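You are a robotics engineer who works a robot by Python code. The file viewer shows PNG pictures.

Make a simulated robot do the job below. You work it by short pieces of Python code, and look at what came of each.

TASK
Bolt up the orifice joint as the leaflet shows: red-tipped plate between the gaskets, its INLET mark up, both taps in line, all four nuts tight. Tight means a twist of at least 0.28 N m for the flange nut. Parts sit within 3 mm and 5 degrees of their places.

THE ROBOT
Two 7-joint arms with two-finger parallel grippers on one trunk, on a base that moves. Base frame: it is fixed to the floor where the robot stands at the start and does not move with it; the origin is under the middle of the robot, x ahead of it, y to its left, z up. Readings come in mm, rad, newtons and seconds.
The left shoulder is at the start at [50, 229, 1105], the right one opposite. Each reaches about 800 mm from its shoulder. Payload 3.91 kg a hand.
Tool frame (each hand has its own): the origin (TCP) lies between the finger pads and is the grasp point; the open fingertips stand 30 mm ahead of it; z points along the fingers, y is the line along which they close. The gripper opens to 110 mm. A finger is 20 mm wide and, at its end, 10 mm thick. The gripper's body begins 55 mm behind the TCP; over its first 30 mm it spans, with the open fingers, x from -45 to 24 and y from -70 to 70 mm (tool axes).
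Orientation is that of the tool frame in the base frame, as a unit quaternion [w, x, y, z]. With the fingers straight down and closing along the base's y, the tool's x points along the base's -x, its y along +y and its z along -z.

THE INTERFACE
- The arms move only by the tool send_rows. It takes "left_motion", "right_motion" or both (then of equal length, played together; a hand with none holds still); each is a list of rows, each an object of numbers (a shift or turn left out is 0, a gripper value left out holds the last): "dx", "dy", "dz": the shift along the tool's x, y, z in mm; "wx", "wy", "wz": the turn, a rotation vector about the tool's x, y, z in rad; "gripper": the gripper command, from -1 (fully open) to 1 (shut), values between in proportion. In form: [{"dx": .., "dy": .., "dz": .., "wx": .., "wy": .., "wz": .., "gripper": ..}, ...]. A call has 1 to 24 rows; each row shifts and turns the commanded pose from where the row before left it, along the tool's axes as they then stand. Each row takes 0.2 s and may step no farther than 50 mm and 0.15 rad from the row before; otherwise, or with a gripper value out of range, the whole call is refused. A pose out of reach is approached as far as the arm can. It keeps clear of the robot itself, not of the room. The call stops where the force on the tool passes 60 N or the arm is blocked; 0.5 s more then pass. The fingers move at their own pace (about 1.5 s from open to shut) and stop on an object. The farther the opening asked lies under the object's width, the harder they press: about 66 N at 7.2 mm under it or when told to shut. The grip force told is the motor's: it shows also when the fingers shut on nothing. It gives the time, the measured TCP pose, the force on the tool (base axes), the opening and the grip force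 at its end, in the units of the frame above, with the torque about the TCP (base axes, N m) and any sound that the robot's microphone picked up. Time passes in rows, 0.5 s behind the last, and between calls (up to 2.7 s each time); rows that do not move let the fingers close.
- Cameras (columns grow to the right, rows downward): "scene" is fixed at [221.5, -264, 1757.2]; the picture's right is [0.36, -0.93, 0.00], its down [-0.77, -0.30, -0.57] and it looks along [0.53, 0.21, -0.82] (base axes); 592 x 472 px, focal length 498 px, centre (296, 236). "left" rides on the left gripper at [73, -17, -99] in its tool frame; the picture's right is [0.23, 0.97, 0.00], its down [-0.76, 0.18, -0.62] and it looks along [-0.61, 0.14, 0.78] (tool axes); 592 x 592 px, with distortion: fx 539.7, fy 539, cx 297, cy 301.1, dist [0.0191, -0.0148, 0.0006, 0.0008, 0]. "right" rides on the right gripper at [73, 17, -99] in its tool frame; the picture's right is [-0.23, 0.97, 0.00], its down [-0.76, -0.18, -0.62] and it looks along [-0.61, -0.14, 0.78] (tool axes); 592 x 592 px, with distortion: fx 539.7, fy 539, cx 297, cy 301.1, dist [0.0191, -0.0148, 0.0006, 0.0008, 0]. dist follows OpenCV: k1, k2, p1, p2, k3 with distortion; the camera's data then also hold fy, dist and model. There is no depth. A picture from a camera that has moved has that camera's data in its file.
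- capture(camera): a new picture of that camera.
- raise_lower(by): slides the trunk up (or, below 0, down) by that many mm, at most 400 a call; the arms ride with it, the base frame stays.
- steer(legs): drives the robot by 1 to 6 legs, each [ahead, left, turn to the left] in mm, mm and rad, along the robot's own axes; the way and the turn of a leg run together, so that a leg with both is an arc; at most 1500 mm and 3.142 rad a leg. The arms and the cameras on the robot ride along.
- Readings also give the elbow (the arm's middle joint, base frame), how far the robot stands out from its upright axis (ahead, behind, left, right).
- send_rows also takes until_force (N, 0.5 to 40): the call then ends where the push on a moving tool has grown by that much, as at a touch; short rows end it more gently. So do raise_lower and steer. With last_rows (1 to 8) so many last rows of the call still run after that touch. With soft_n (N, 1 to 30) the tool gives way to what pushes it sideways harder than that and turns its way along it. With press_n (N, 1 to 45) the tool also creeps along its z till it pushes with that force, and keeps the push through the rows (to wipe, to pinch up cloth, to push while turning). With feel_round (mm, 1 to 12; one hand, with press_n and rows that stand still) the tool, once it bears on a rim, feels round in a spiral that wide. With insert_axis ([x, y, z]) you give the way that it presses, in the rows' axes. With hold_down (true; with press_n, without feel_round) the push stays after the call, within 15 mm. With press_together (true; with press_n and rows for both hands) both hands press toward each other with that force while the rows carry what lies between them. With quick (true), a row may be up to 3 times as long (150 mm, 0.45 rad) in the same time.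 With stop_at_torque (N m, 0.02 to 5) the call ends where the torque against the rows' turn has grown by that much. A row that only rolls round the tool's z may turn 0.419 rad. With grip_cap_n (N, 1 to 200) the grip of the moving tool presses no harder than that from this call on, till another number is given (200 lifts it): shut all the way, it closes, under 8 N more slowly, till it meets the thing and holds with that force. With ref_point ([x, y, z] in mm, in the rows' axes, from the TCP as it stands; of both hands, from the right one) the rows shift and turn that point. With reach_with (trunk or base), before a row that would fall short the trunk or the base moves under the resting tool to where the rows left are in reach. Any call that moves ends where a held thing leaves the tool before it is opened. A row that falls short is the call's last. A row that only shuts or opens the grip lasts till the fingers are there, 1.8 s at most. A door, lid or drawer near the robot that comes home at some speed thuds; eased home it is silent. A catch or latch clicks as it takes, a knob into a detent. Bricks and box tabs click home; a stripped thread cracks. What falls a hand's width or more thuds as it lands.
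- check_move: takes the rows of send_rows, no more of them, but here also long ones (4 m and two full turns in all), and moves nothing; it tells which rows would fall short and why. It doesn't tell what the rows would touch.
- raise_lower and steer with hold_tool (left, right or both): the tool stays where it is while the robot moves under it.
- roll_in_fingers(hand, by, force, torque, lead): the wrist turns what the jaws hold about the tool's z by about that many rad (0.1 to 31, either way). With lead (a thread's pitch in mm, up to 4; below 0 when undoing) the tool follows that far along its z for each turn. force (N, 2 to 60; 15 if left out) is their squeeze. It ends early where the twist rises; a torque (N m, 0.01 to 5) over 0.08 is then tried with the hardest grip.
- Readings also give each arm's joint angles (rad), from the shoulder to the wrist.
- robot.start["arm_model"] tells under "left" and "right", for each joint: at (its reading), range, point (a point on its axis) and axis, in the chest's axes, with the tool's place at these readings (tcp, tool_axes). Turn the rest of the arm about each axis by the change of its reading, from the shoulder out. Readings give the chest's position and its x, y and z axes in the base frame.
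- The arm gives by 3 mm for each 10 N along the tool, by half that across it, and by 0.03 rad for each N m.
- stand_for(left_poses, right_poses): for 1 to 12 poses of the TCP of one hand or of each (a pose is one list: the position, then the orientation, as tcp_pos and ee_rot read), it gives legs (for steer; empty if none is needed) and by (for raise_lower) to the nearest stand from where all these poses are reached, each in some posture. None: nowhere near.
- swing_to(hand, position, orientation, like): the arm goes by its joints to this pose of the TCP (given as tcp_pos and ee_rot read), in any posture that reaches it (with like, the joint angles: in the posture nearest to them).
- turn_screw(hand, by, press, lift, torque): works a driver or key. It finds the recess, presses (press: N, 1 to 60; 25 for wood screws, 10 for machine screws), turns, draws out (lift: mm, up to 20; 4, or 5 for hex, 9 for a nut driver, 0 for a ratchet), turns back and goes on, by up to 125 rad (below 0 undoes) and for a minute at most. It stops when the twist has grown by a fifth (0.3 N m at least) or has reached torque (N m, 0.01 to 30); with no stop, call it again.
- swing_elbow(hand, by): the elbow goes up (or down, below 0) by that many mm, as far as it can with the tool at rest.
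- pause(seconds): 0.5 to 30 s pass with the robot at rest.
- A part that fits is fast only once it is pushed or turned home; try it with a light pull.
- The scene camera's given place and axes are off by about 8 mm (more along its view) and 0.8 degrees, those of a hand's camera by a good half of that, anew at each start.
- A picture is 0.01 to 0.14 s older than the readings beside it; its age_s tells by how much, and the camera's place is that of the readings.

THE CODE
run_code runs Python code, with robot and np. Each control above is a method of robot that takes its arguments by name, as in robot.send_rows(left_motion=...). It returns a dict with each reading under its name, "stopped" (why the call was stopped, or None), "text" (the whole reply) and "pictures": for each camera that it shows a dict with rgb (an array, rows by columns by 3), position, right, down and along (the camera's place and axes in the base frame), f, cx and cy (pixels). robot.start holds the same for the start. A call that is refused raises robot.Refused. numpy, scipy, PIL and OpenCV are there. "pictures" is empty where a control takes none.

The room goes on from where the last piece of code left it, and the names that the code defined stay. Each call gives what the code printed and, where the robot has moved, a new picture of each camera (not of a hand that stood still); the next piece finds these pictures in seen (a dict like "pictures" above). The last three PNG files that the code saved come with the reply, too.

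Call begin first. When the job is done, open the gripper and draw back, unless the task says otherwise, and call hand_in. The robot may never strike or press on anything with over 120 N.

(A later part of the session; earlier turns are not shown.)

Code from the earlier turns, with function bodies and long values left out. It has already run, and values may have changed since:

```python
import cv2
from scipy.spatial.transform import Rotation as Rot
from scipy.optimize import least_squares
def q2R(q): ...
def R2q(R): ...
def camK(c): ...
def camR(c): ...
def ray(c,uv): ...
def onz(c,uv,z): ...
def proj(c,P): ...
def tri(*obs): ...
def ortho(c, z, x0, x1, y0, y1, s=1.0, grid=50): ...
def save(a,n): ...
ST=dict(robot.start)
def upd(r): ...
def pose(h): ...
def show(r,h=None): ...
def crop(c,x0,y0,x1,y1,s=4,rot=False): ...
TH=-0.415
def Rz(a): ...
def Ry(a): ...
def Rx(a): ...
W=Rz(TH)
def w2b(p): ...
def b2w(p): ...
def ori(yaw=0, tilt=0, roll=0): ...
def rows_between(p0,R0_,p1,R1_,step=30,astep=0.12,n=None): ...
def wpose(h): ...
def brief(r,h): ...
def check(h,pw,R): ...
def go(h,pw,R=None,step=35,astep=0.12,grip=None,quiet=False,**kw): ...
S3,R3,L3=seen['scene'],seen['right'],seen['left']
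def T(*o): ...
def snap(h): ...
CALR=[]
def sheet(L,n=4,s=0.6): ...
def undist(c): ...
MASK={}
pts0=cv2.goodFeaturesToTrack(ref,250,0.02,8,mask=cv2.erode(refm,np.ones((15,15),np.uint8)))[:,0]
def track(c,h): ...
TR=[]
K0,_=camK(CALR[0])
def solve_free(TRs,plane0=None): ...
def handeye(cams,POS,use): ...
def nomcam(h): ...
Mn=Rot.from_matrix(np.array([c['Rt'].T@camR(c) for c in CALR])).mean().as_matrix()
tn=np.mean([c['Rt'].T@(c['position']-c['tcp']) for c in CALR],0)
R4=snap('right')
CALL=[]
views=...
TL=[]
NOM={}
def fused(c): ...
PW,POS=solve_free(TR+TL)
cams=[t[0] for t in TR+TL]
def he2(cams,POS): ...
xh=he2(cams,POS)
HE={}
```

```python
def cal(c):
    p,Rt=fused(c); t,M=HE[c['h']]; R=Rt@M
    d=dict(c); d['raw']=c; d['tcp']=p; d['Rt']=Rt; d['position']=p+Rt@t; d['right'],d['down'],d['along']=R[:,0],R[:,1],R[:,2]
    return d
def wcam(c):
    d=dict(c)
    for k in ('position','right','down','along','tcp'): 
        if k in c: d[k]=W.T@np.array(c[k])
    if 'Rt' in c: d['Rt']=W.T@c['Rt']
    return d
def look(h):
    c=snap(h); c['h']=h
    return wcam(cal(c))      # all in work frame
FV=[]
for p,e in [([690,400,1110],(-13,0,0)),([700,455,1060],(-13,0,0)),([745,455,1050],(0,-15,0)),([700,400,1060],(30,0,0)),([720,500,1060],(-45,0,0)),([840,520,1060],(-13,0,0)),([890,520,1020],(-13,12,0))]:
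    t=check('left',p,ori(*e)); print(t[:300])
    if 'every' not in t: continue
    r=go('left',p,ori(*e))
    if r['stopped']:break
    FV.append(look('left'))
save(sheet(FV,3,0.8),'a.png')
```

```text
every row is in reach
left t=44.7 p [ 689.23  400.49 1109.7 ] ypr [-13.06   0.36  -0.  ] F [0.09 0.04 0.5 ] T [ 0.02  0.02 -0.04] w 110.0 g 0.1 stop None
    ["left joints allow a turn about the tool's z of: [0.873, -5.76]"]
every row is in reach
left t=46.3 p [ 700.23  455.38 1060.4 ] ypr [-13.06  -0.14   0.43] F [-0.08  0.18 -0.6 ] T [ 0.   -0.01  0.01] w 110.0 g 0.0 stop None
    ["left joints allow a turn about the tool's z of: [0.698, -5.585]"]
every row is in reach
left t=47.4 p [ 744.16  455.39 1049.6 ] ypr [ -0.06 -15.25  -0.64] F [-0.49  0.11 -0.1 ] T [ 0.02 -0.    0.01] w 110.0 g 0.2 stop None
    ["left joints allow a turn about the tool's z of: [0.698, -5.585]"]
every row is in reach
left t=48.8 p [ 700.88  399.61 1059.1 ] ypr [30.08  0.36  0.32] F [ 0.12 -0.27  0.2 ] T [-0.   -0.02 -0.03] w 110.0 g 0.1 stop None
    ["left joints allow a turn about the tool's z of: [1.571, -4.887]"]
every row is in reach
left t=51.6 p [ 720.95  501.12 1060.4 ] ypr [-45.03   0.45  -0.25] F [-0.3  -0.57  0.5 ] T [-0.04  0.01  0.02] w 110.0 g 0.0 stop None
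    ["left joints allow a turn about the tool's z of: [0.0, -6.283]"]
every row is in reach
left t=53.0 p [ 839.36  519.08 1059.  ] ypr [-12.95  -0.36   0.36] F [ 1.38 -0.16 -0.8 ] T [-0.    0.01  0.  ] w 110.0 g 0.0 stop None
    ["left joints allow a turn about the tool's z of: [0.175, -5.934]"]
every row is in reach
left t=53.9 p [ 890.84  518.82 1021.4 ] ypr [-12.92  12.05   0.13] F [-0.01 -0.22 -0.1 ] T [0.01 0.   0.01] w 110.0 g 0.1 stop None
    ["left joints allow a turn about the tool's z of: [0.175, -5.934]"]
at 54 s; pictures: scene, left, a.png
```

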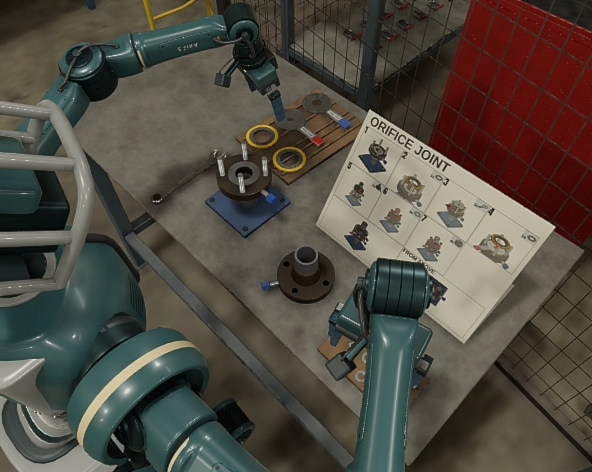

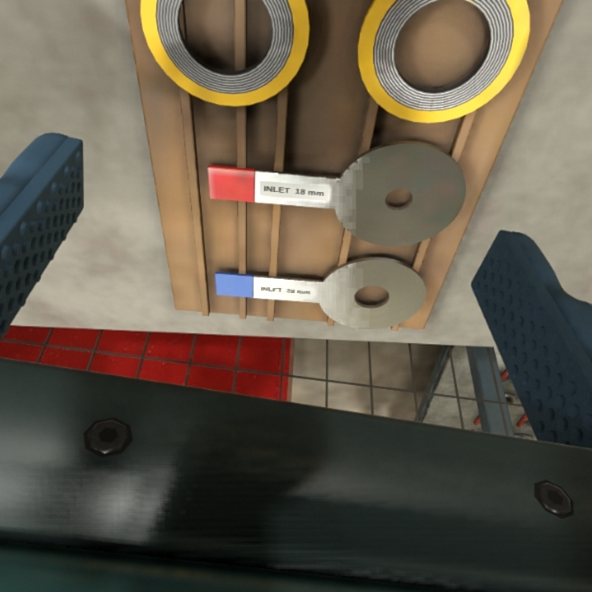

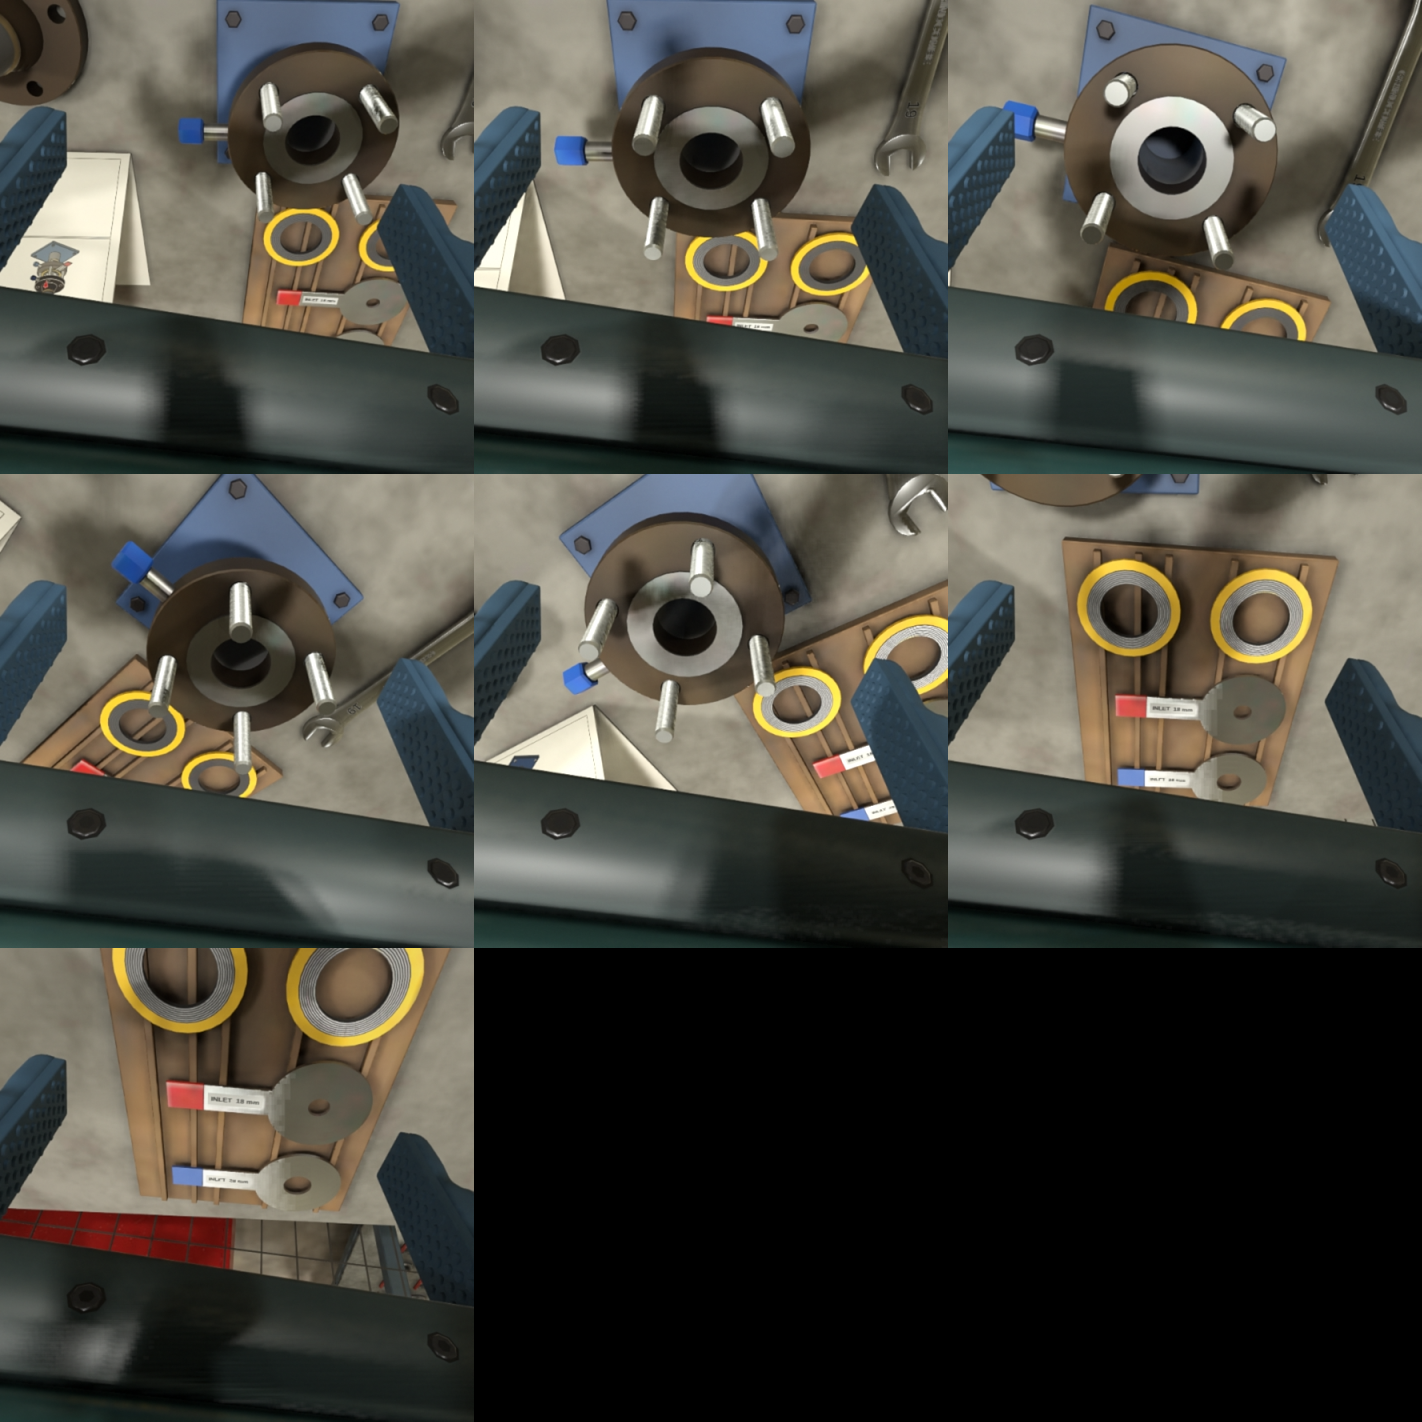

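```python
from scipy.ndimage import map_coordinates, gaussian_filter1d
def chan(c,kind):
    a=c['rgb'].astype(np.float32)
    if kind=='gray': return a.mean(2)
    if kind=='yellow': return (a[...,0]+a[...,1])/2-a[...,2]
    if kind=='red': return a[...,0]-a[...,1]
    if kind=='blue': return a[...,2]-a[...,0]
    if kind=='b': return a[...,2]
    if kind=='sat': return 255*(a[...,0]-a[...,2])/(a[...,0]+a[...,2]+20)
def edges(c,cen,r,kind='gray',sign=0,w=3.0,n=72,arc=None,thr=3,mask=True):
    img=chan(c,kind); ang=np.linspace(0,2*np.pi,n,endpoint=False); s=np.linspace(-w,w,41); out=[]
    cam=np.array(c['position']); a0=np.arctan2(cen[1]-cam[1],cen[0]-cam[0])
    for a in ang:
        if arc is not None:
            d=abs((a-a0+np.pi)%(2*np.pi)-np.pi)
            if not(np.radians(arc[0])<=d<=np.radians(arc[1])): continue
        pts=np.array(cen)+np.outer(r+s,[np.cos(a),np.sin(a),0]); uv=proj(c,pts)
        if uv.min()<2 or uv.max()>589: continue
        if mask and c.get('width',0)>100 and MASK[c['h']][uv[:,1].astype(int),uv[:,0].astype(int)].min()==0: continue
        v=map_coordinates(img,[uv[:,1],uv[:,0]],order=1); px=np.linalg.norm(uv[-1]-uv[0])/40
        g=gaussian_filter1d(v,max(0.7/px,1),order=1,mode='nearest')/px
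        g=np.abs(g) if sign==0 else g*sign
        k=np.argmax(g[1:-1])+1
        if g[k]<thr or k in(1,39): continue
        dd=0.5*(g[k-1]-g[k+1])/(g[k-1]-2*g[k]+g[k+1]-1e-9)
        out.append(uv[k]+dd*(uv[k+1]-uv[k-1])/2)
    return np.array(out).reshape(-1,2)
def rays(c,uv):
    K,d=camK(c); p=cv2.undistortPoints(np.array(uv,float)[:,None],K,d)[:,0]
    return np.c_[p,np.ones(len(p))]@camR(c).T
def onzs(c,uv,z):
    v=rays(c,uv); o=np.array(c['position']); return o+v*((z-o[2])/v[:,2])[:,None]
def fitc(views,cen,r,fixz=False,fixr=False,ws=(4,2,1.5),verbose=True,**kw):
    x=np.r_[cen,r].astype(float); free=[0,1]+([] if fixz else [2])+([] if fixr else [3])
    for w in ws:
        E=[(c,edges(c,x[:3],x[3],w=w,**kw)) for c in views]; E=[(c,e) for c,e in E if len(e)>4]
        if not E: return None
        def res(y):
            xx=x.copy(); xx[free]=y
            return np.concatenate([np.linalg.norm(onzs(c,e,xx[2])[:,:2]-xx[:2],axis=1)-xx[3] for c,e in E])
        s=least_squares(res,x[free],loss='cauchy',f_scale=0.4); x[free]=s.x
    if verbose: print('circle',x,'n',[len(e) for c,e in E],'mad %.2f'%np.median(np.abs(s.fun)))
    return x
def draw(c,circs,box=None,s=3,pts=()):
    if box is None: box=(0,0,592,592)
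    x0,y0,x1,y1=box; a=crop(c,x0,y0,x1,y1,s).copy()
    for x in circs:
        an=np.linspace(0,2*np.pi,int(max(16,min(90,x[3]*3))),endpoint=False); uv=proj(c,np.array(x[:3])+x[3]*np.c_[np.cos(an),np.sin(an),0*an])
        for u in (uv-[x0,y0]+0.5)*s-0.5: cv2.circle(a,(int(round(u[0])),int(round(u[1]))),1,(255,0,255),-1)
    for p in pts:
        u=(proj(c,p)[0]-[x0,y0]+0.5)*s-0.5; cv2.drawMarker(a,(int(round(u[0])),int(round(u[1]))),(0,255,0),cv2.MARKER_CROSS,10,1)
    return a
print(tri((FV[1],(296,198)),(FV[2],(280,198)),(FV[3],(301,238)),(FV[4],(264,189))))
RF=fitc(FV[:5],[757,455,913],36,kind='sat',sign=1,thr=2)
BORE=fitc(FV[:5],RF[:3],20,kind='gray',sign=1)
GR=fitc([FV[0],FV[1],FV[3],FV[4],FV[5],FV[6]],[917,471,822],34,kind='yellow',sign=1,ws=(6,3,2))
GL=fitc([FV[0],FV[1],FV[3],FV[4],FV[5],FV[6]],[927,582,822],34,kind='yellow',sign=1,ws=(6,3,2))
for G in (GR,GL):
    fitc(FV[5:7],G[:3],43,kind='yellow',sign=-1,fixz=True,arc=(0,90))
    fitc(FV[5:7],G[:3],43,kind='yellow',sign=-1,fixz=True,arc=(90,180))
save(draw(FV[2],[RF,BORE],(60,30,450,360),3),'a.png')
save(draw(FV[5],[GR,GL],(130,70,500,420),3),'b.png')
```

```text
(array([757.33, 457.82, 910.16]), [0.68, 1.26, 1.36, 0.86])
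circle [758.08 457.43 911.78  36.7 ] n [67, 69, 72, 68, 69] mad 0.28
circle [758.1  457.41 911.65  20.21] n [71, 71, 72, 67, 72] mad 0.27
circle [920.89 475.01 823.19  34.95] n [72, 71, 67, 67, 72, 43] mad 0.28
circle [928.64 585.94 822.96  35.01] n [23, 56, 36, 27, 72, 50] mad 0.18
circle [921.49 475.17 823.19  42.49] n [36, 35] mad 0.25
circle [920.09 475.67 823.19  42.12] n [36, 8] mad 0.10
circle [929.48 585.98 822.96  42.04] n [36, 36] mad 0.30
circle [927.54 585.54 822.96  42.49] n [36, 11] mad 0.17
at 54 s; pictures: a.png, b.png
```

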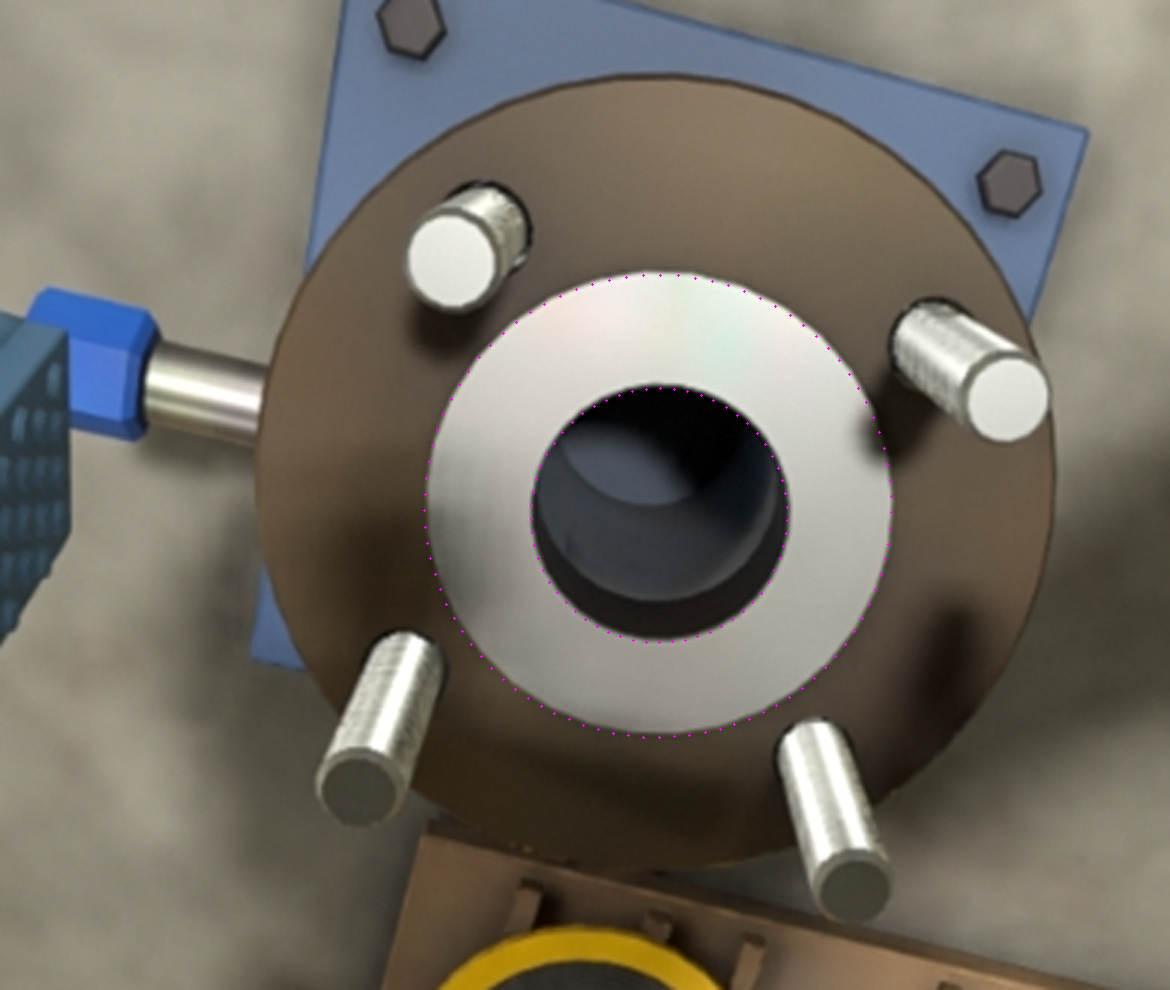

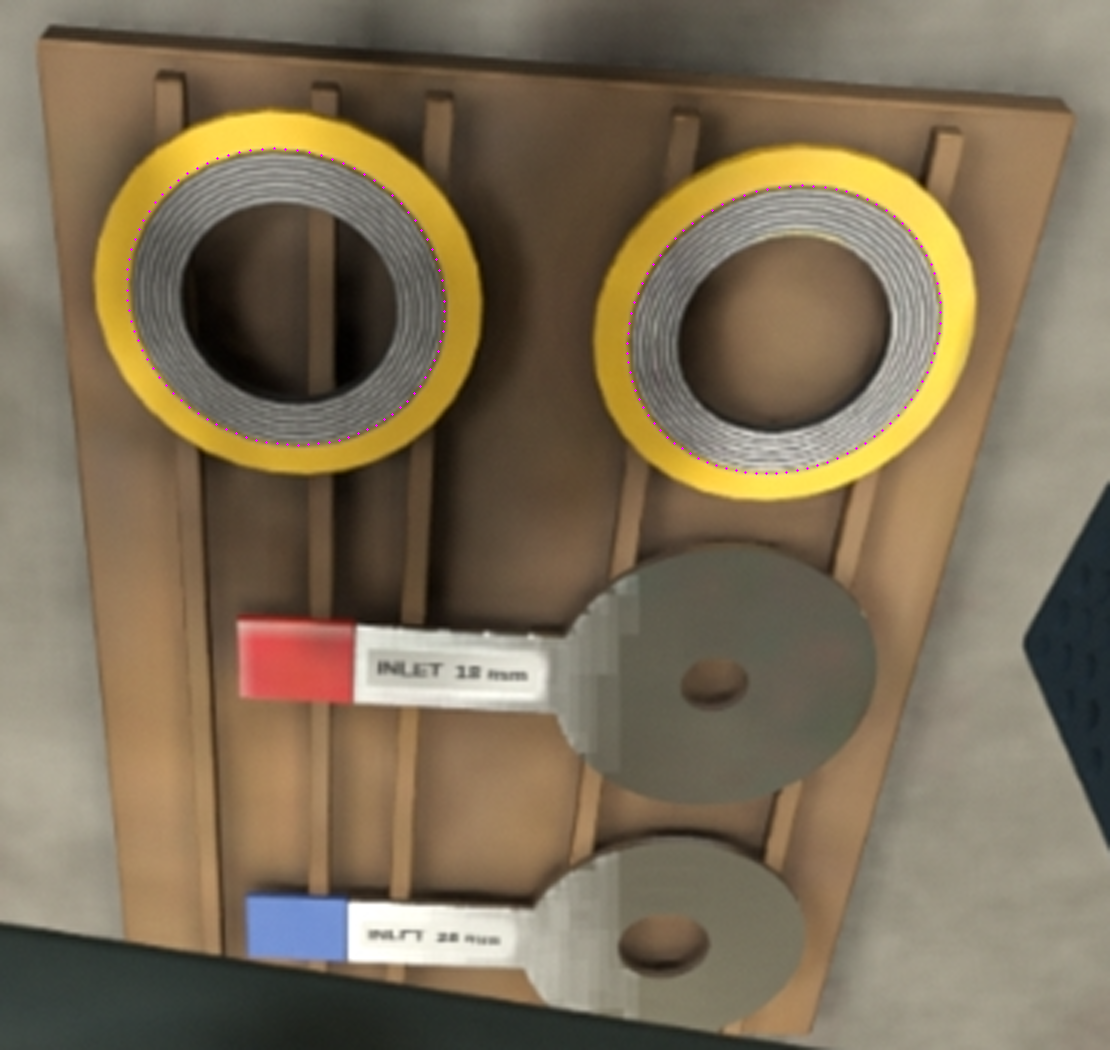

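```python
def cp(box,s,uv): return (box[0]+(uv[0]+0.5)/s-0.5, box[1]+(uv[1]+0.5)/s-0.5)
b=(60,30)
ST_TOP=[]
for uv in [(451,262),(1008,398),(360,788),(853,885)]:
    p=onz(FV[2],cp(b,3,uv),963); ST_TOP.append(p); print(p)
tiles=[]
for p in ST_TOP:
    row=[]
    for c in FV[:5]:
        u=proj(c,p)[0]; x0,y0=int(u[0])-25,int(u[1])-25
        row.append(draw(c,[np.r_[p,6]],(x0,y0,x0+50,y0+50),5,[p]))
    tiles.append(np.hstack(row))
save(np.vstack(tiles),'a.png')
save(crop(FV[1],230,250,500,440,5),'b.png')
save(crop(FV[6],120,0,560,340,3),'c.png')
```

```text
[721.94 423.45 963.  ]
[722.74 492.49 963.  ]
[790.39 422.4  963.  ]
[791.2  490.93 963.  ]
at 54 s; pictures: a.png, b.png, c.png
```

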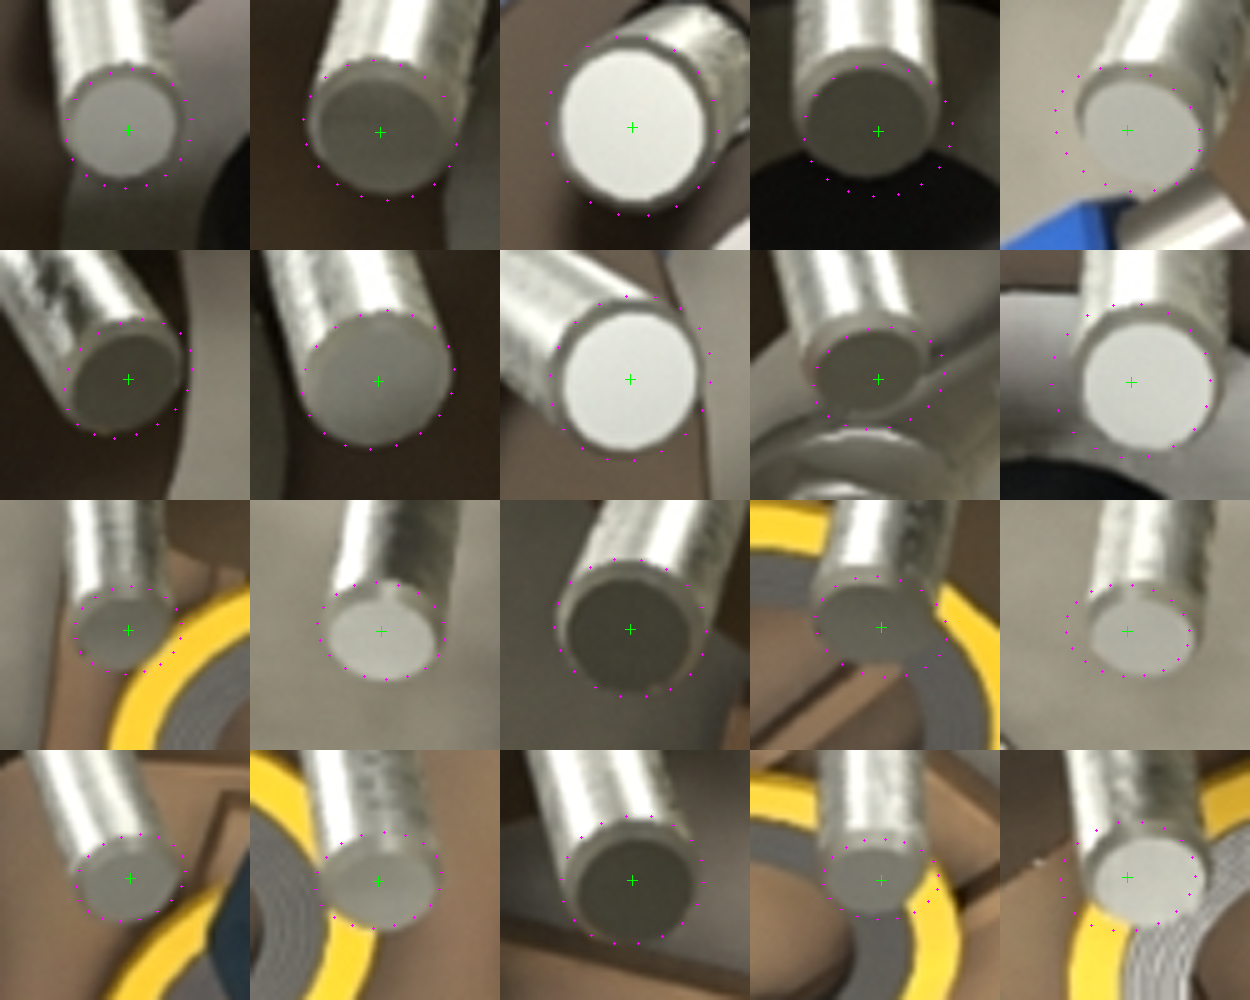

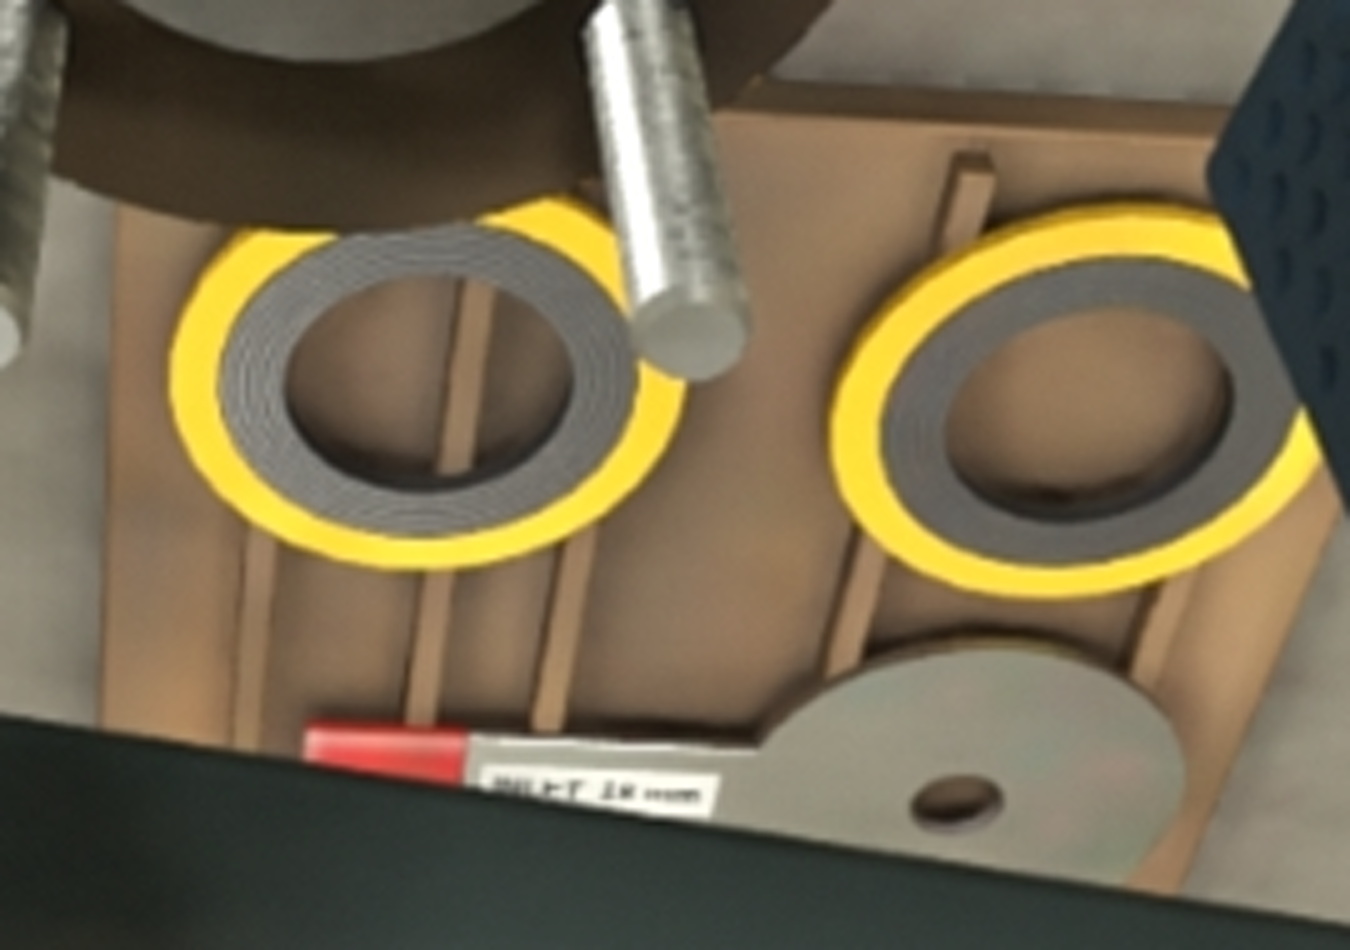

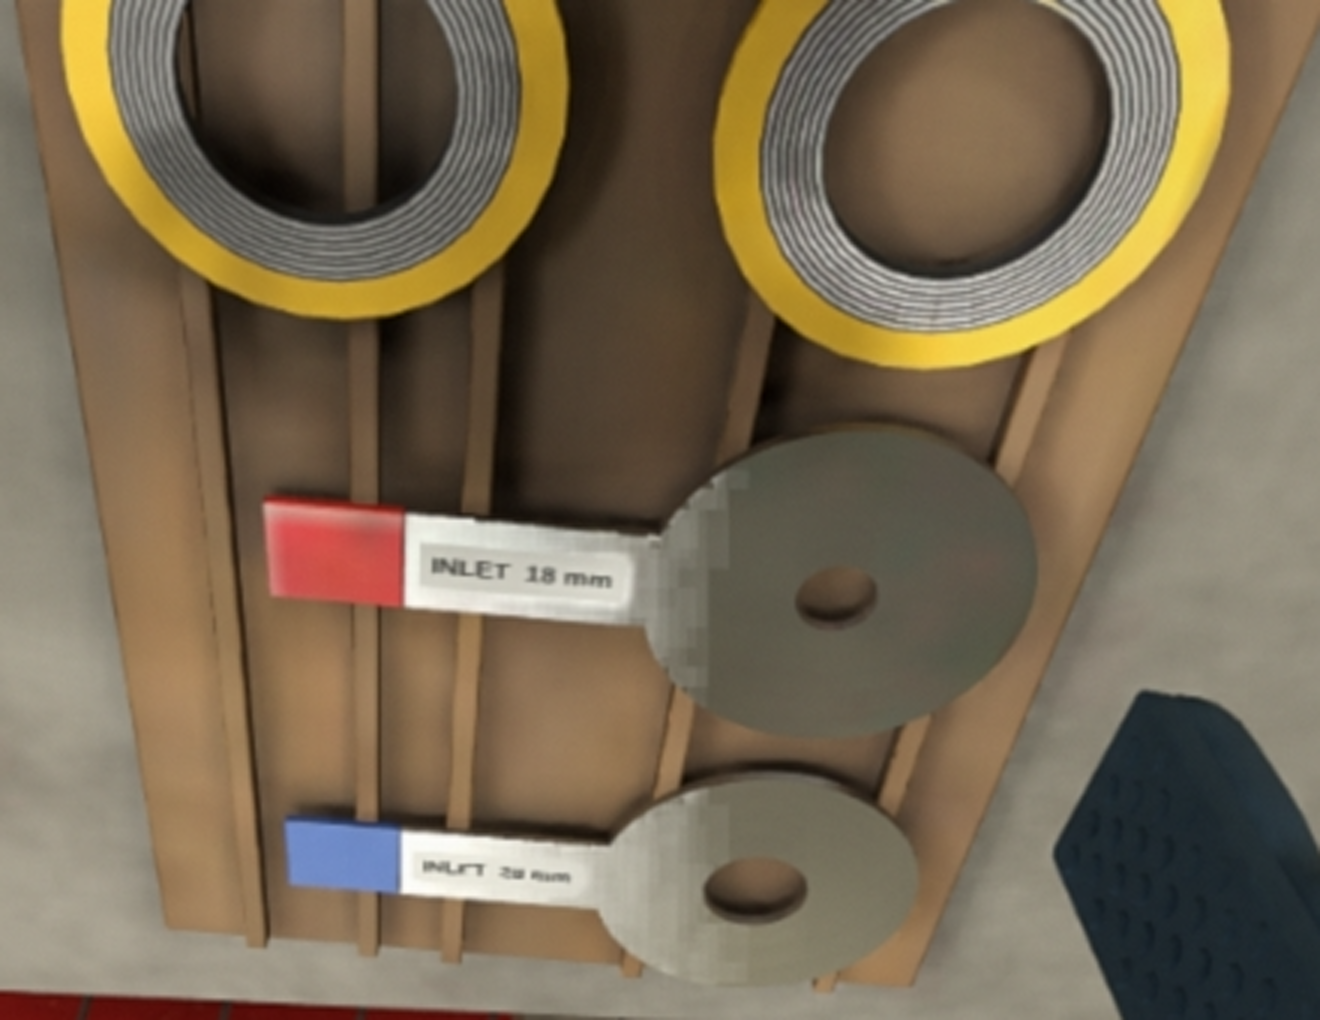

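```python
obs=[[(122,128),(131,133),(132,124),(118,121),(142,133)],[(125,133),(127,132),(130,131),(119,120),(146,137)],[(121,133),(131,137),(130,131),(124,122),(141,137)],[(126,132),(130,136),(135,137),(124,127),(148,132)]]
STUD=[]
for p,ob in zip(ST_TOP,obs):
    o=[]
    for c,uv in zip(FV[:5],ob):
        u=proj(c,p)[0]; o.append((c,cp((int(u[0])-25,int(u[1])-25),5,uv)))
    q,e=tri(*o); STUD.append(q); print(q,e)
STUD=np.array(STUD); print(STUD.mean(0),np.linalg.norm(STUD[:,:2]-STUD.mean(0)[:2],axis=1))
d=STUD[:,:2]-STUD.mean(0)[:2]; print(np.degrees(np.arctan2(d[:,1],d[:,0])))
b5=(130,70);b1=(230,250);b6=(120,0)
print('rail top end',tri((FV[5],cp(b5,3,(686,115))),(FV[1],cp(b1,5,(976,172)))))
print('rail bottom end',tri((FV[5],cp(b5,3,(686,108))),(FV[1],cp(b1,5,(972,153)))))
print('red corner',tri((FV[5],cp(b5,3,(237,620))),(FV[1],cp(b1,5,(305,730))),(FV[6],cp(b6,3,(263,502)))))
print('red corner2',tri((FV[5],cp(b5,3,(355,625))),(FV[1],cp(b1,5,(468,736))),(FV[6],cp(b6,3,(405,513)))))
for z in (821,823):
  for uv in [(263,502),(272,597),(405,513),(403,607),(660,537),(646,627),(837,597)]: print(onz(FV[6],cp(b6,3,uv),z))
for uv in [(40,40),(1073,113)]: print(onz(FV[5],cp(b5,3,uv),812))
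for uv in [(170,80),(325,92),(440,99),(686,115),(947,135)]: print(onz(FV[5],cp(b5,3,uv),818))
PL=fitc([FV[5],FV[6],FV[0]],[1027,578,822],42,kind='sat',sign=1,arc=(0,100),fixz=True)
FO=fitc(FV[:5],[758,457.4,910],63,kind='gray',sign=1,arc=(0,100))
print(robot.stand_for(left_poses=[list(w2b([1027,578,845]))+R2q(ori(-90))])['text'])
print(robot.stand_for(left_poses=[list(w2b([1027,578,845]))+R2q(ori(90))])['text'])
print(robot.stand_for(left_poses=[list(w2b([1027,500,845]))+R2q(ori(90))])['text'])
print(robot.stand_for(left_poses=[list(w2b([928,586,845]))+R2q(ori(0))])['text'])
```

```text
[722.66 423.16 961.18] [0.17, 0.28, 0.73, 0.25, 0.7]
[723.65 492.81 961.26] [0.24, 0.07, 0.58, 0.43, 0.58]
[791.88 422.15 961.55] [0.38, 0.36, 0.6, 0.4, 0.74]
[793.17 491.64 961.12] [0.36, 0.26, 0.57, 0.3, 0.69]
[757.84 457.44 961.28] [49.12 49.19 49.04 49.17]
[-135.75  134.03  -46.03   44.07]
rail top end (array([880.69, 560.73, 817.93]), [0.19, 0.19])
rail bottom end (array([881.15, 561.31, 812.22]), [0.22, 0.22])
red corner (array([1009.35,  454.52,  819.78]), [0.87, 0.18, 0.74])
red corner2 (array([1010.54,  484.87,  820.43]), [0.78, 0.11, 0.79])
[1008.94  454.12  821.  ]
[1034.73  452.88  821.  ]
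[1010.7   484.28  821.  ]
[1036.46  482.32  821.  ]
[1015.06  538.78  821.  ]
[1040.15  537.22  821.  ]
[1029.95  578.67  821.  ]
[1007.45  454.61  823.  ]
[1033.06  453.38  823.  ]
[1009.2   484.56  823.  ]
[1034.77  482.61  823.  ]
[1013.52  538.67  823.  ]
[1038.44  537.12  823.  ]
[1028.32  578.28  823.  ]
[867.73 427.44 812.  ]
[882.14 643.92 812.  ]
[873.76 454.24 818.  ]
[876.06 485.88 818.  ]
[877.41 509.6  818.  ]
[880.59 560.89 818.  ]
[884.73 616.22 818.  ]
circle [1029.72  578.58  822.     42.01] n [39, 38, 33] mad 0.22
circle [758.34 457.54 908.8   63.35] n [36, 37, 29, 34, 33] mad 0.30
legs: [[0.0, 150.0, 0.0], [0.0, 0.0, -1.047]]
by: 0.0
legs: [[0.0, 150.0, 0.0], [0.0, 0.0, -1.047]]
by: 0.0
legs: [[0.0, 0.0, -1.047]]
by: 0.0
legs: [[0.0, 0.0, -1.047]]
by: 0.0
at 54 s; pictures: scene
```

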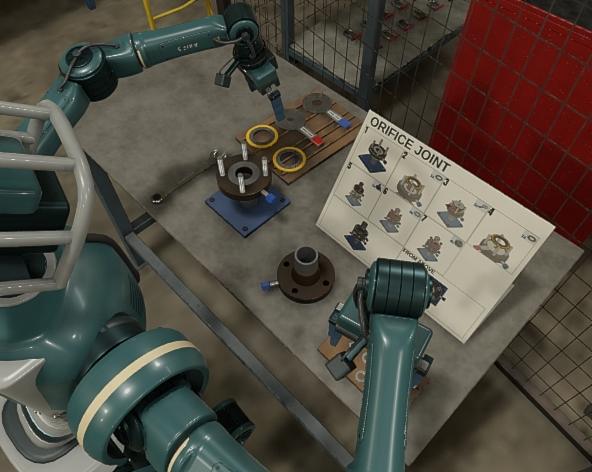

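```python
BV=[]
for p,e in [([600,20,1100],(20,-25,0)),([600,120,1100],(20,-38,0))]:
    t=check('right',p,ori(*e)); print(t[:300])
    if 'every' not in t: continue
    r=go('right',p,ori(*e))
    BV.append(look('right'))
print(r['text'])
save(sheet(BV,2,1.2),'a.png')
```

```text
every row is in reach
right t=55.1 p [ 601.26   20.02 1099.5 ] ypr [ 20.36 -25.43  -0.07] F [0.24 1.2  0.7 ] T [ 0.01  0.05 -0.02] w 109.9 g 0.0 stop None
    ["right joints allow a turn about the tool's z of: [5.934, -0.175]"]
every row is in reach
right t=56.2 p [ 597.52  119.78 1099.9 ] ypr [ 19.63 -37.85  -0.09] F [ 0.15 -0.59  0.8 ] T [ 0.03  0.01 -0.01] w 109.9 g 0.1 stop None
    ["right joints allow a turn about the tool's z of: [5.585, -0.349]"]
clock: 56.2
left_tcp_pos: [1024.5, 115.8, 1021.9]
left_ee_rot: [0.101, 0.313, 0.944, -0.032]
left_wrist_force: [-0.4, -0.2, -0.2]
left_wrist_torque: [0.0, 0.01, -0.02]
left_width: 110.0
left_finger_force: 0.0
left_joint angles: [1.812, 0.386, -1.698, 0.922, -1.435, 1.477, -2.841]
left_elbow: [805.1, 369.6, 1173.8]
right_tcp_pos: [595.1, -131.3, 1099.9]
right_ee_rot: [-0.324, 0.034, 0.945, 0.011]
right_wrist_force: [-0.1, -0.6, 0.8]
right_wrist_torque: [0.03, 0.0, -0.01]
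right_width: 109.9
right_finger_force: 0.1
right_joint angles: [-0.771, 2.567, 0.934, 1.677, -0.614, 1.984, -2.611]
right_elbow: [432.5, -245.3, 1287.7]
right joints allow a turn about the tool's z of: [5.585, -0.349]
trunk travel left (down, up): [-326.0, 177.0]
robot x, y, heading: [365.0, 204.5, -0.415]
stands out: [677.0, 295.0, 392.0, 458.0]
chest position: [362.0, 203.4, 1104.2]
chest axes: [[0.9162, -0.4007, 0.0002], [0.4007, 0.9162, 0.0002], [-0.0002, -0.0001, 1.0]]
at 56 s; pictures: scene, right, a.png
```

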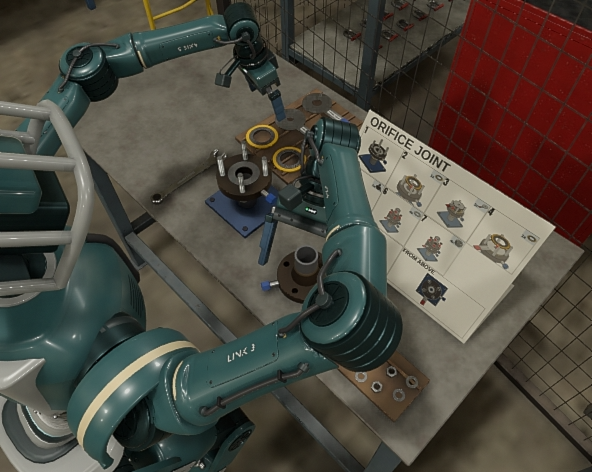

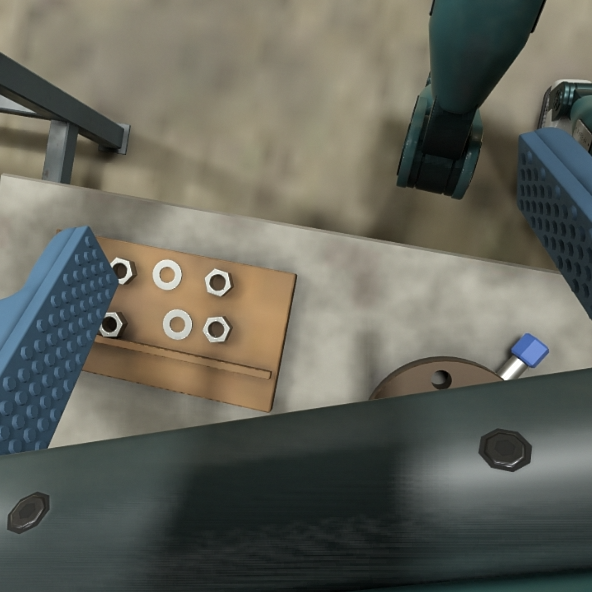

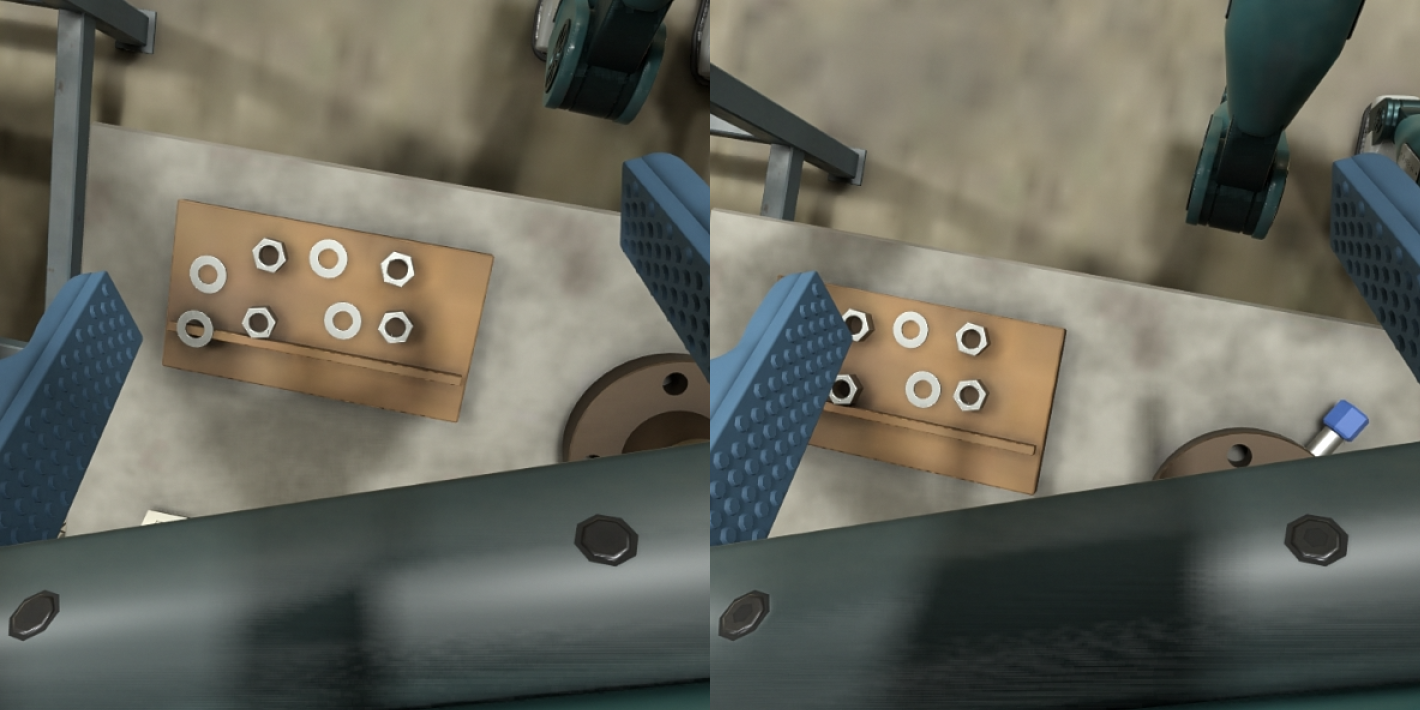

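```python
print('knee',tri((BV[0],(456,90)),(BV[1],(398,185))),tri((BV[0],(525,103)),(BV[1],(462,198))))
print('edge',onz(BV[1],(300,225),800),onz(BV[1],(550,272),800))
def base():
    x,y,a=ST['robot x, y, heading']; return b2w([x,y,0])[:2],np.degrees(a-TH)
print(base())
r=go('right',[540,60,1120],ori(0,0))
r=go('left',[760,560,1100],ori(10,0))
r=upd(robot.steer(legs=[[0,60,0],[0,0,-0.785]],hold_tool='left'));print(r['text']);print(base());brief(r,'left')
```

```text
knee (array([455.54, 145.18, 440.52]), [3.58, 3.58]) (array([461.01, 234.02, 446.24]), [2.51, 2.51])
edge [559.12  72.23 800.  ] [565.24 260.16 800.  ]
(array([251.57, 334.31]), np.float64(0.0))
right t=58.0 p [ 541.9    58.78 1119.8 ] ypr [0.01 0.51 0.34] F [-0.75  0.22 -0.2 ] T [ 0.01  0.01 -0.03] w 109.9 g 0.0 stop None
    ["right joints allow a turn about the tool's z of: [5.585, -0.873]"]
left t=59.6 p [ 760.13  561.76 1100.1 ] ypr [10.   -0.11 -0.01] F [-1.19  0.46 -0.5 ] T [-0.03  0.01 -0.01] w 110.0 g 0.0 stop None
    ["left joints allow a turn about the tool's z of: [0.698, -5.411]"]
clock: 65.6
left_tcp_pos: [921.3, 208.1, 1099.0]
left_ee_rot: [0.0, 0.121, 0.993, -0.001]
left_wrist_force: [0.9, 0.2, -0.2]
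left_wrist_torque: [0.0, 0.0, -0.01]
left_width: 110.0
left_finger_force: 0.0
left_joint angles: [2.224, 1.309, -1.724, 1.836, -1.269, 1.981, -1.901]
left_elbow: [876.5, 479.3, 1166.5]
right_tcp_pos: [350.3, -140.6, 1120.0]
right_ee_rot: [0.003, 0.437, 0.899, 0.002]
right_wrist_force: [0.3, 0.3, 0.0]
right_wrist_torque: [-0.01, 0.0, 0.0]
right_width: 109.9
right_finger_force: 0.1
right_joint angles: [-0.314, 2.018, 0.927, 2.171, -0.887, 1.747, -2.201]
right_elbow: [56.2, -137.9, 1244.5]
trunk travel left (down, up): [-326.0, 177.0]
robot x, y, heading: [385.1, 260.1, -0.901]
stands out: [423.0, 295.0, 585.0, 572.0]
chest position: [385.3, 258.8, 1106.6]
chest axes: [[0.6165, -0.7873, 0.0], [0.7873, 0.6165, -0.0001], [0.0, 0.0001, 1.0]]
cut short: leg 2
(array([247.54, 393.29]), np.float64(-27.845748843358013))
left t=65.6 p [ 759.19  561.89 1099.  ] ypr [ 9.88  0.01 -0.11] F [ 0.74  0.55 -0.2 ] T [ 0.    0.   -0.01] w 110.0 g 0.0 stop None
    ['cut short: leg 2']
at 66 s; pictures: scene, right, left
```

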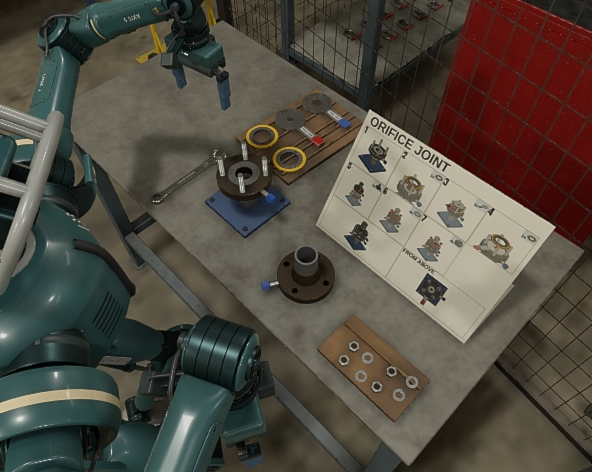

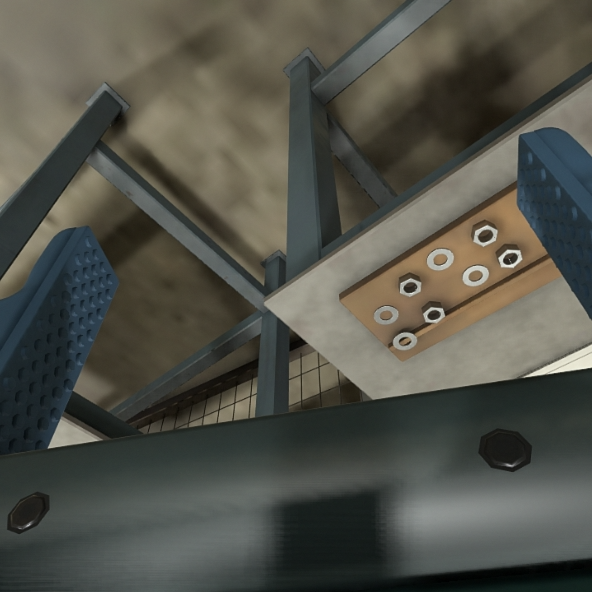

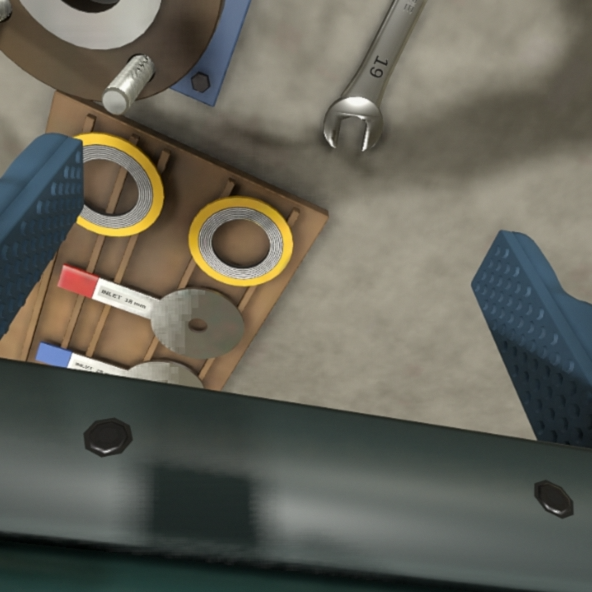

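```python
def brief(r,h):
    p,e=wpose(h)
    print(h,'t=%.1f'%r['clock'],'p',p,'ypr',e,'F',b2w(r[h+'_wrist_force']),'T',b2w(r[h+'_wrist_torque']),'w',r[h+'_width'],'g',r[h+'_finger_force'],'stop',r['stopped'],'q',r[h+'_joint angles'])
    extra=[l for l in r['text'].split('\n') if not l.startswith(('left_','right_','clock','trunk travel','robot x','stands out','chest ','left joints allow','right joints allow'))]
    if extra: print('   ',extra)
def checkpath(h,wps):
    p,R=pose(h); rows=[]
    for pw,R1 in wps:
        rows+=rows_between(p,R,w2b(pw),R1,step=150,astep=0.8); p,R=w2b(pw),R1
    return robot.check_move(**{h+'_motion':rows})['text']
print(checkpath('left',[([900,520,1060],ori(90)),([921,475,1020],ori(179)),([921,475,845],ori(179)),([921,475,1020],ori(179)),([758,457,1020],ori(179)),([758,457,940],ori(179))]))
print(checkpath('left',[([900,520,1060],ori(90)),([929,586,1020],ori(179)),([929,586,845],ori(179))]))
print(checkpath('left',[([900,520,1060],ori(86)),([1026,523,950],ori(86)),([1026,523,845],ori(86))]))
```

```text
every row is in reach
every row is in reach
left hand would fall short: row 4, 5 (row 4: the arm is stretched; short by 22.0 mm and 0.0 rad; no clear posture reaches the last pose from here; it does with the base 100.0 mm ahead and 0.0 to the left; it does with the tool turned by [-0.244, -0.471, 0.0] rad about the base axes; with reach_with the robot looks for a place from which the rows are in reach)
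at 66 s; pictures: scene
```

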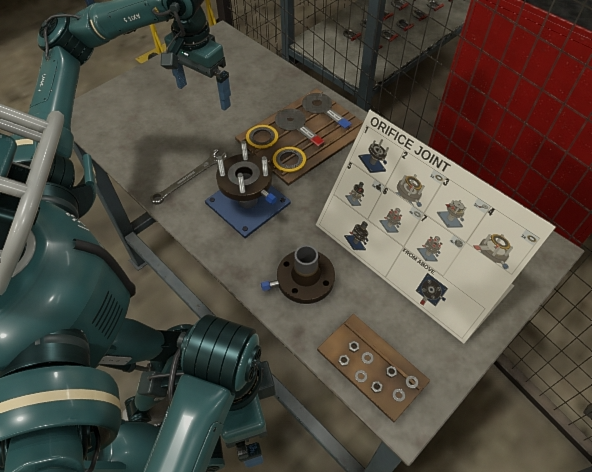

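```python
r=go('left',[850,620,1070],ori(90))
a=np.radians(-40)
r=upd(robot.steer(legs=[[0,0,np.radians(-12)],[25*np.cos(a),-25*np.sin(a),0]]));print(base());brief(r,'left')
print(checkpath('left',[([900,520,1060],ori(86)),([1026,523,950],ori(86)),([1026,523,845],ori(86)),([1026,523,1010],ori(86)),([800,457,1010],ori(40)),([703,457,1010],ori(-1)),([703,457,945],ori(-1))]))
print(checkpath('left',[([900,520,1060],ori(90)),([921,475,1020],ori(179)),([921,475,845],ori(179)),([921,475,1020],ori(179)),([758,457,1020],ori(179)),([758,457,940],ori(179))]))
```

```text
left t=68.4 p [ 849.84  619.31 1069.9 ] ypr [89.95  0.15  0.45] F [0.03 0.67 0.1 ] T [-0.03  0.03  0.  ] w 110.0 g 0.0 stop None q [2.168, 1.278, -1.827, 1.473, -1.429, 1.906, -0.883]
(array([273.12, 391.78]), np.float64(-39.99245410013146))
left t=70.3 p [ 907.96  491.61 1070.7 ] ypr [77.93  0.21  0.15] F [-0.19 -0.3  -0.2 ] T [-0.01 -0.01  0.  ] w 110.0 g 0.0 stop None q [2.168, 1.278, -1.827, 1.471, -1.431, 1.906, -0.887]
every row is in reach
every row is in reach
at 70 s; pictures: scene, right, left
```

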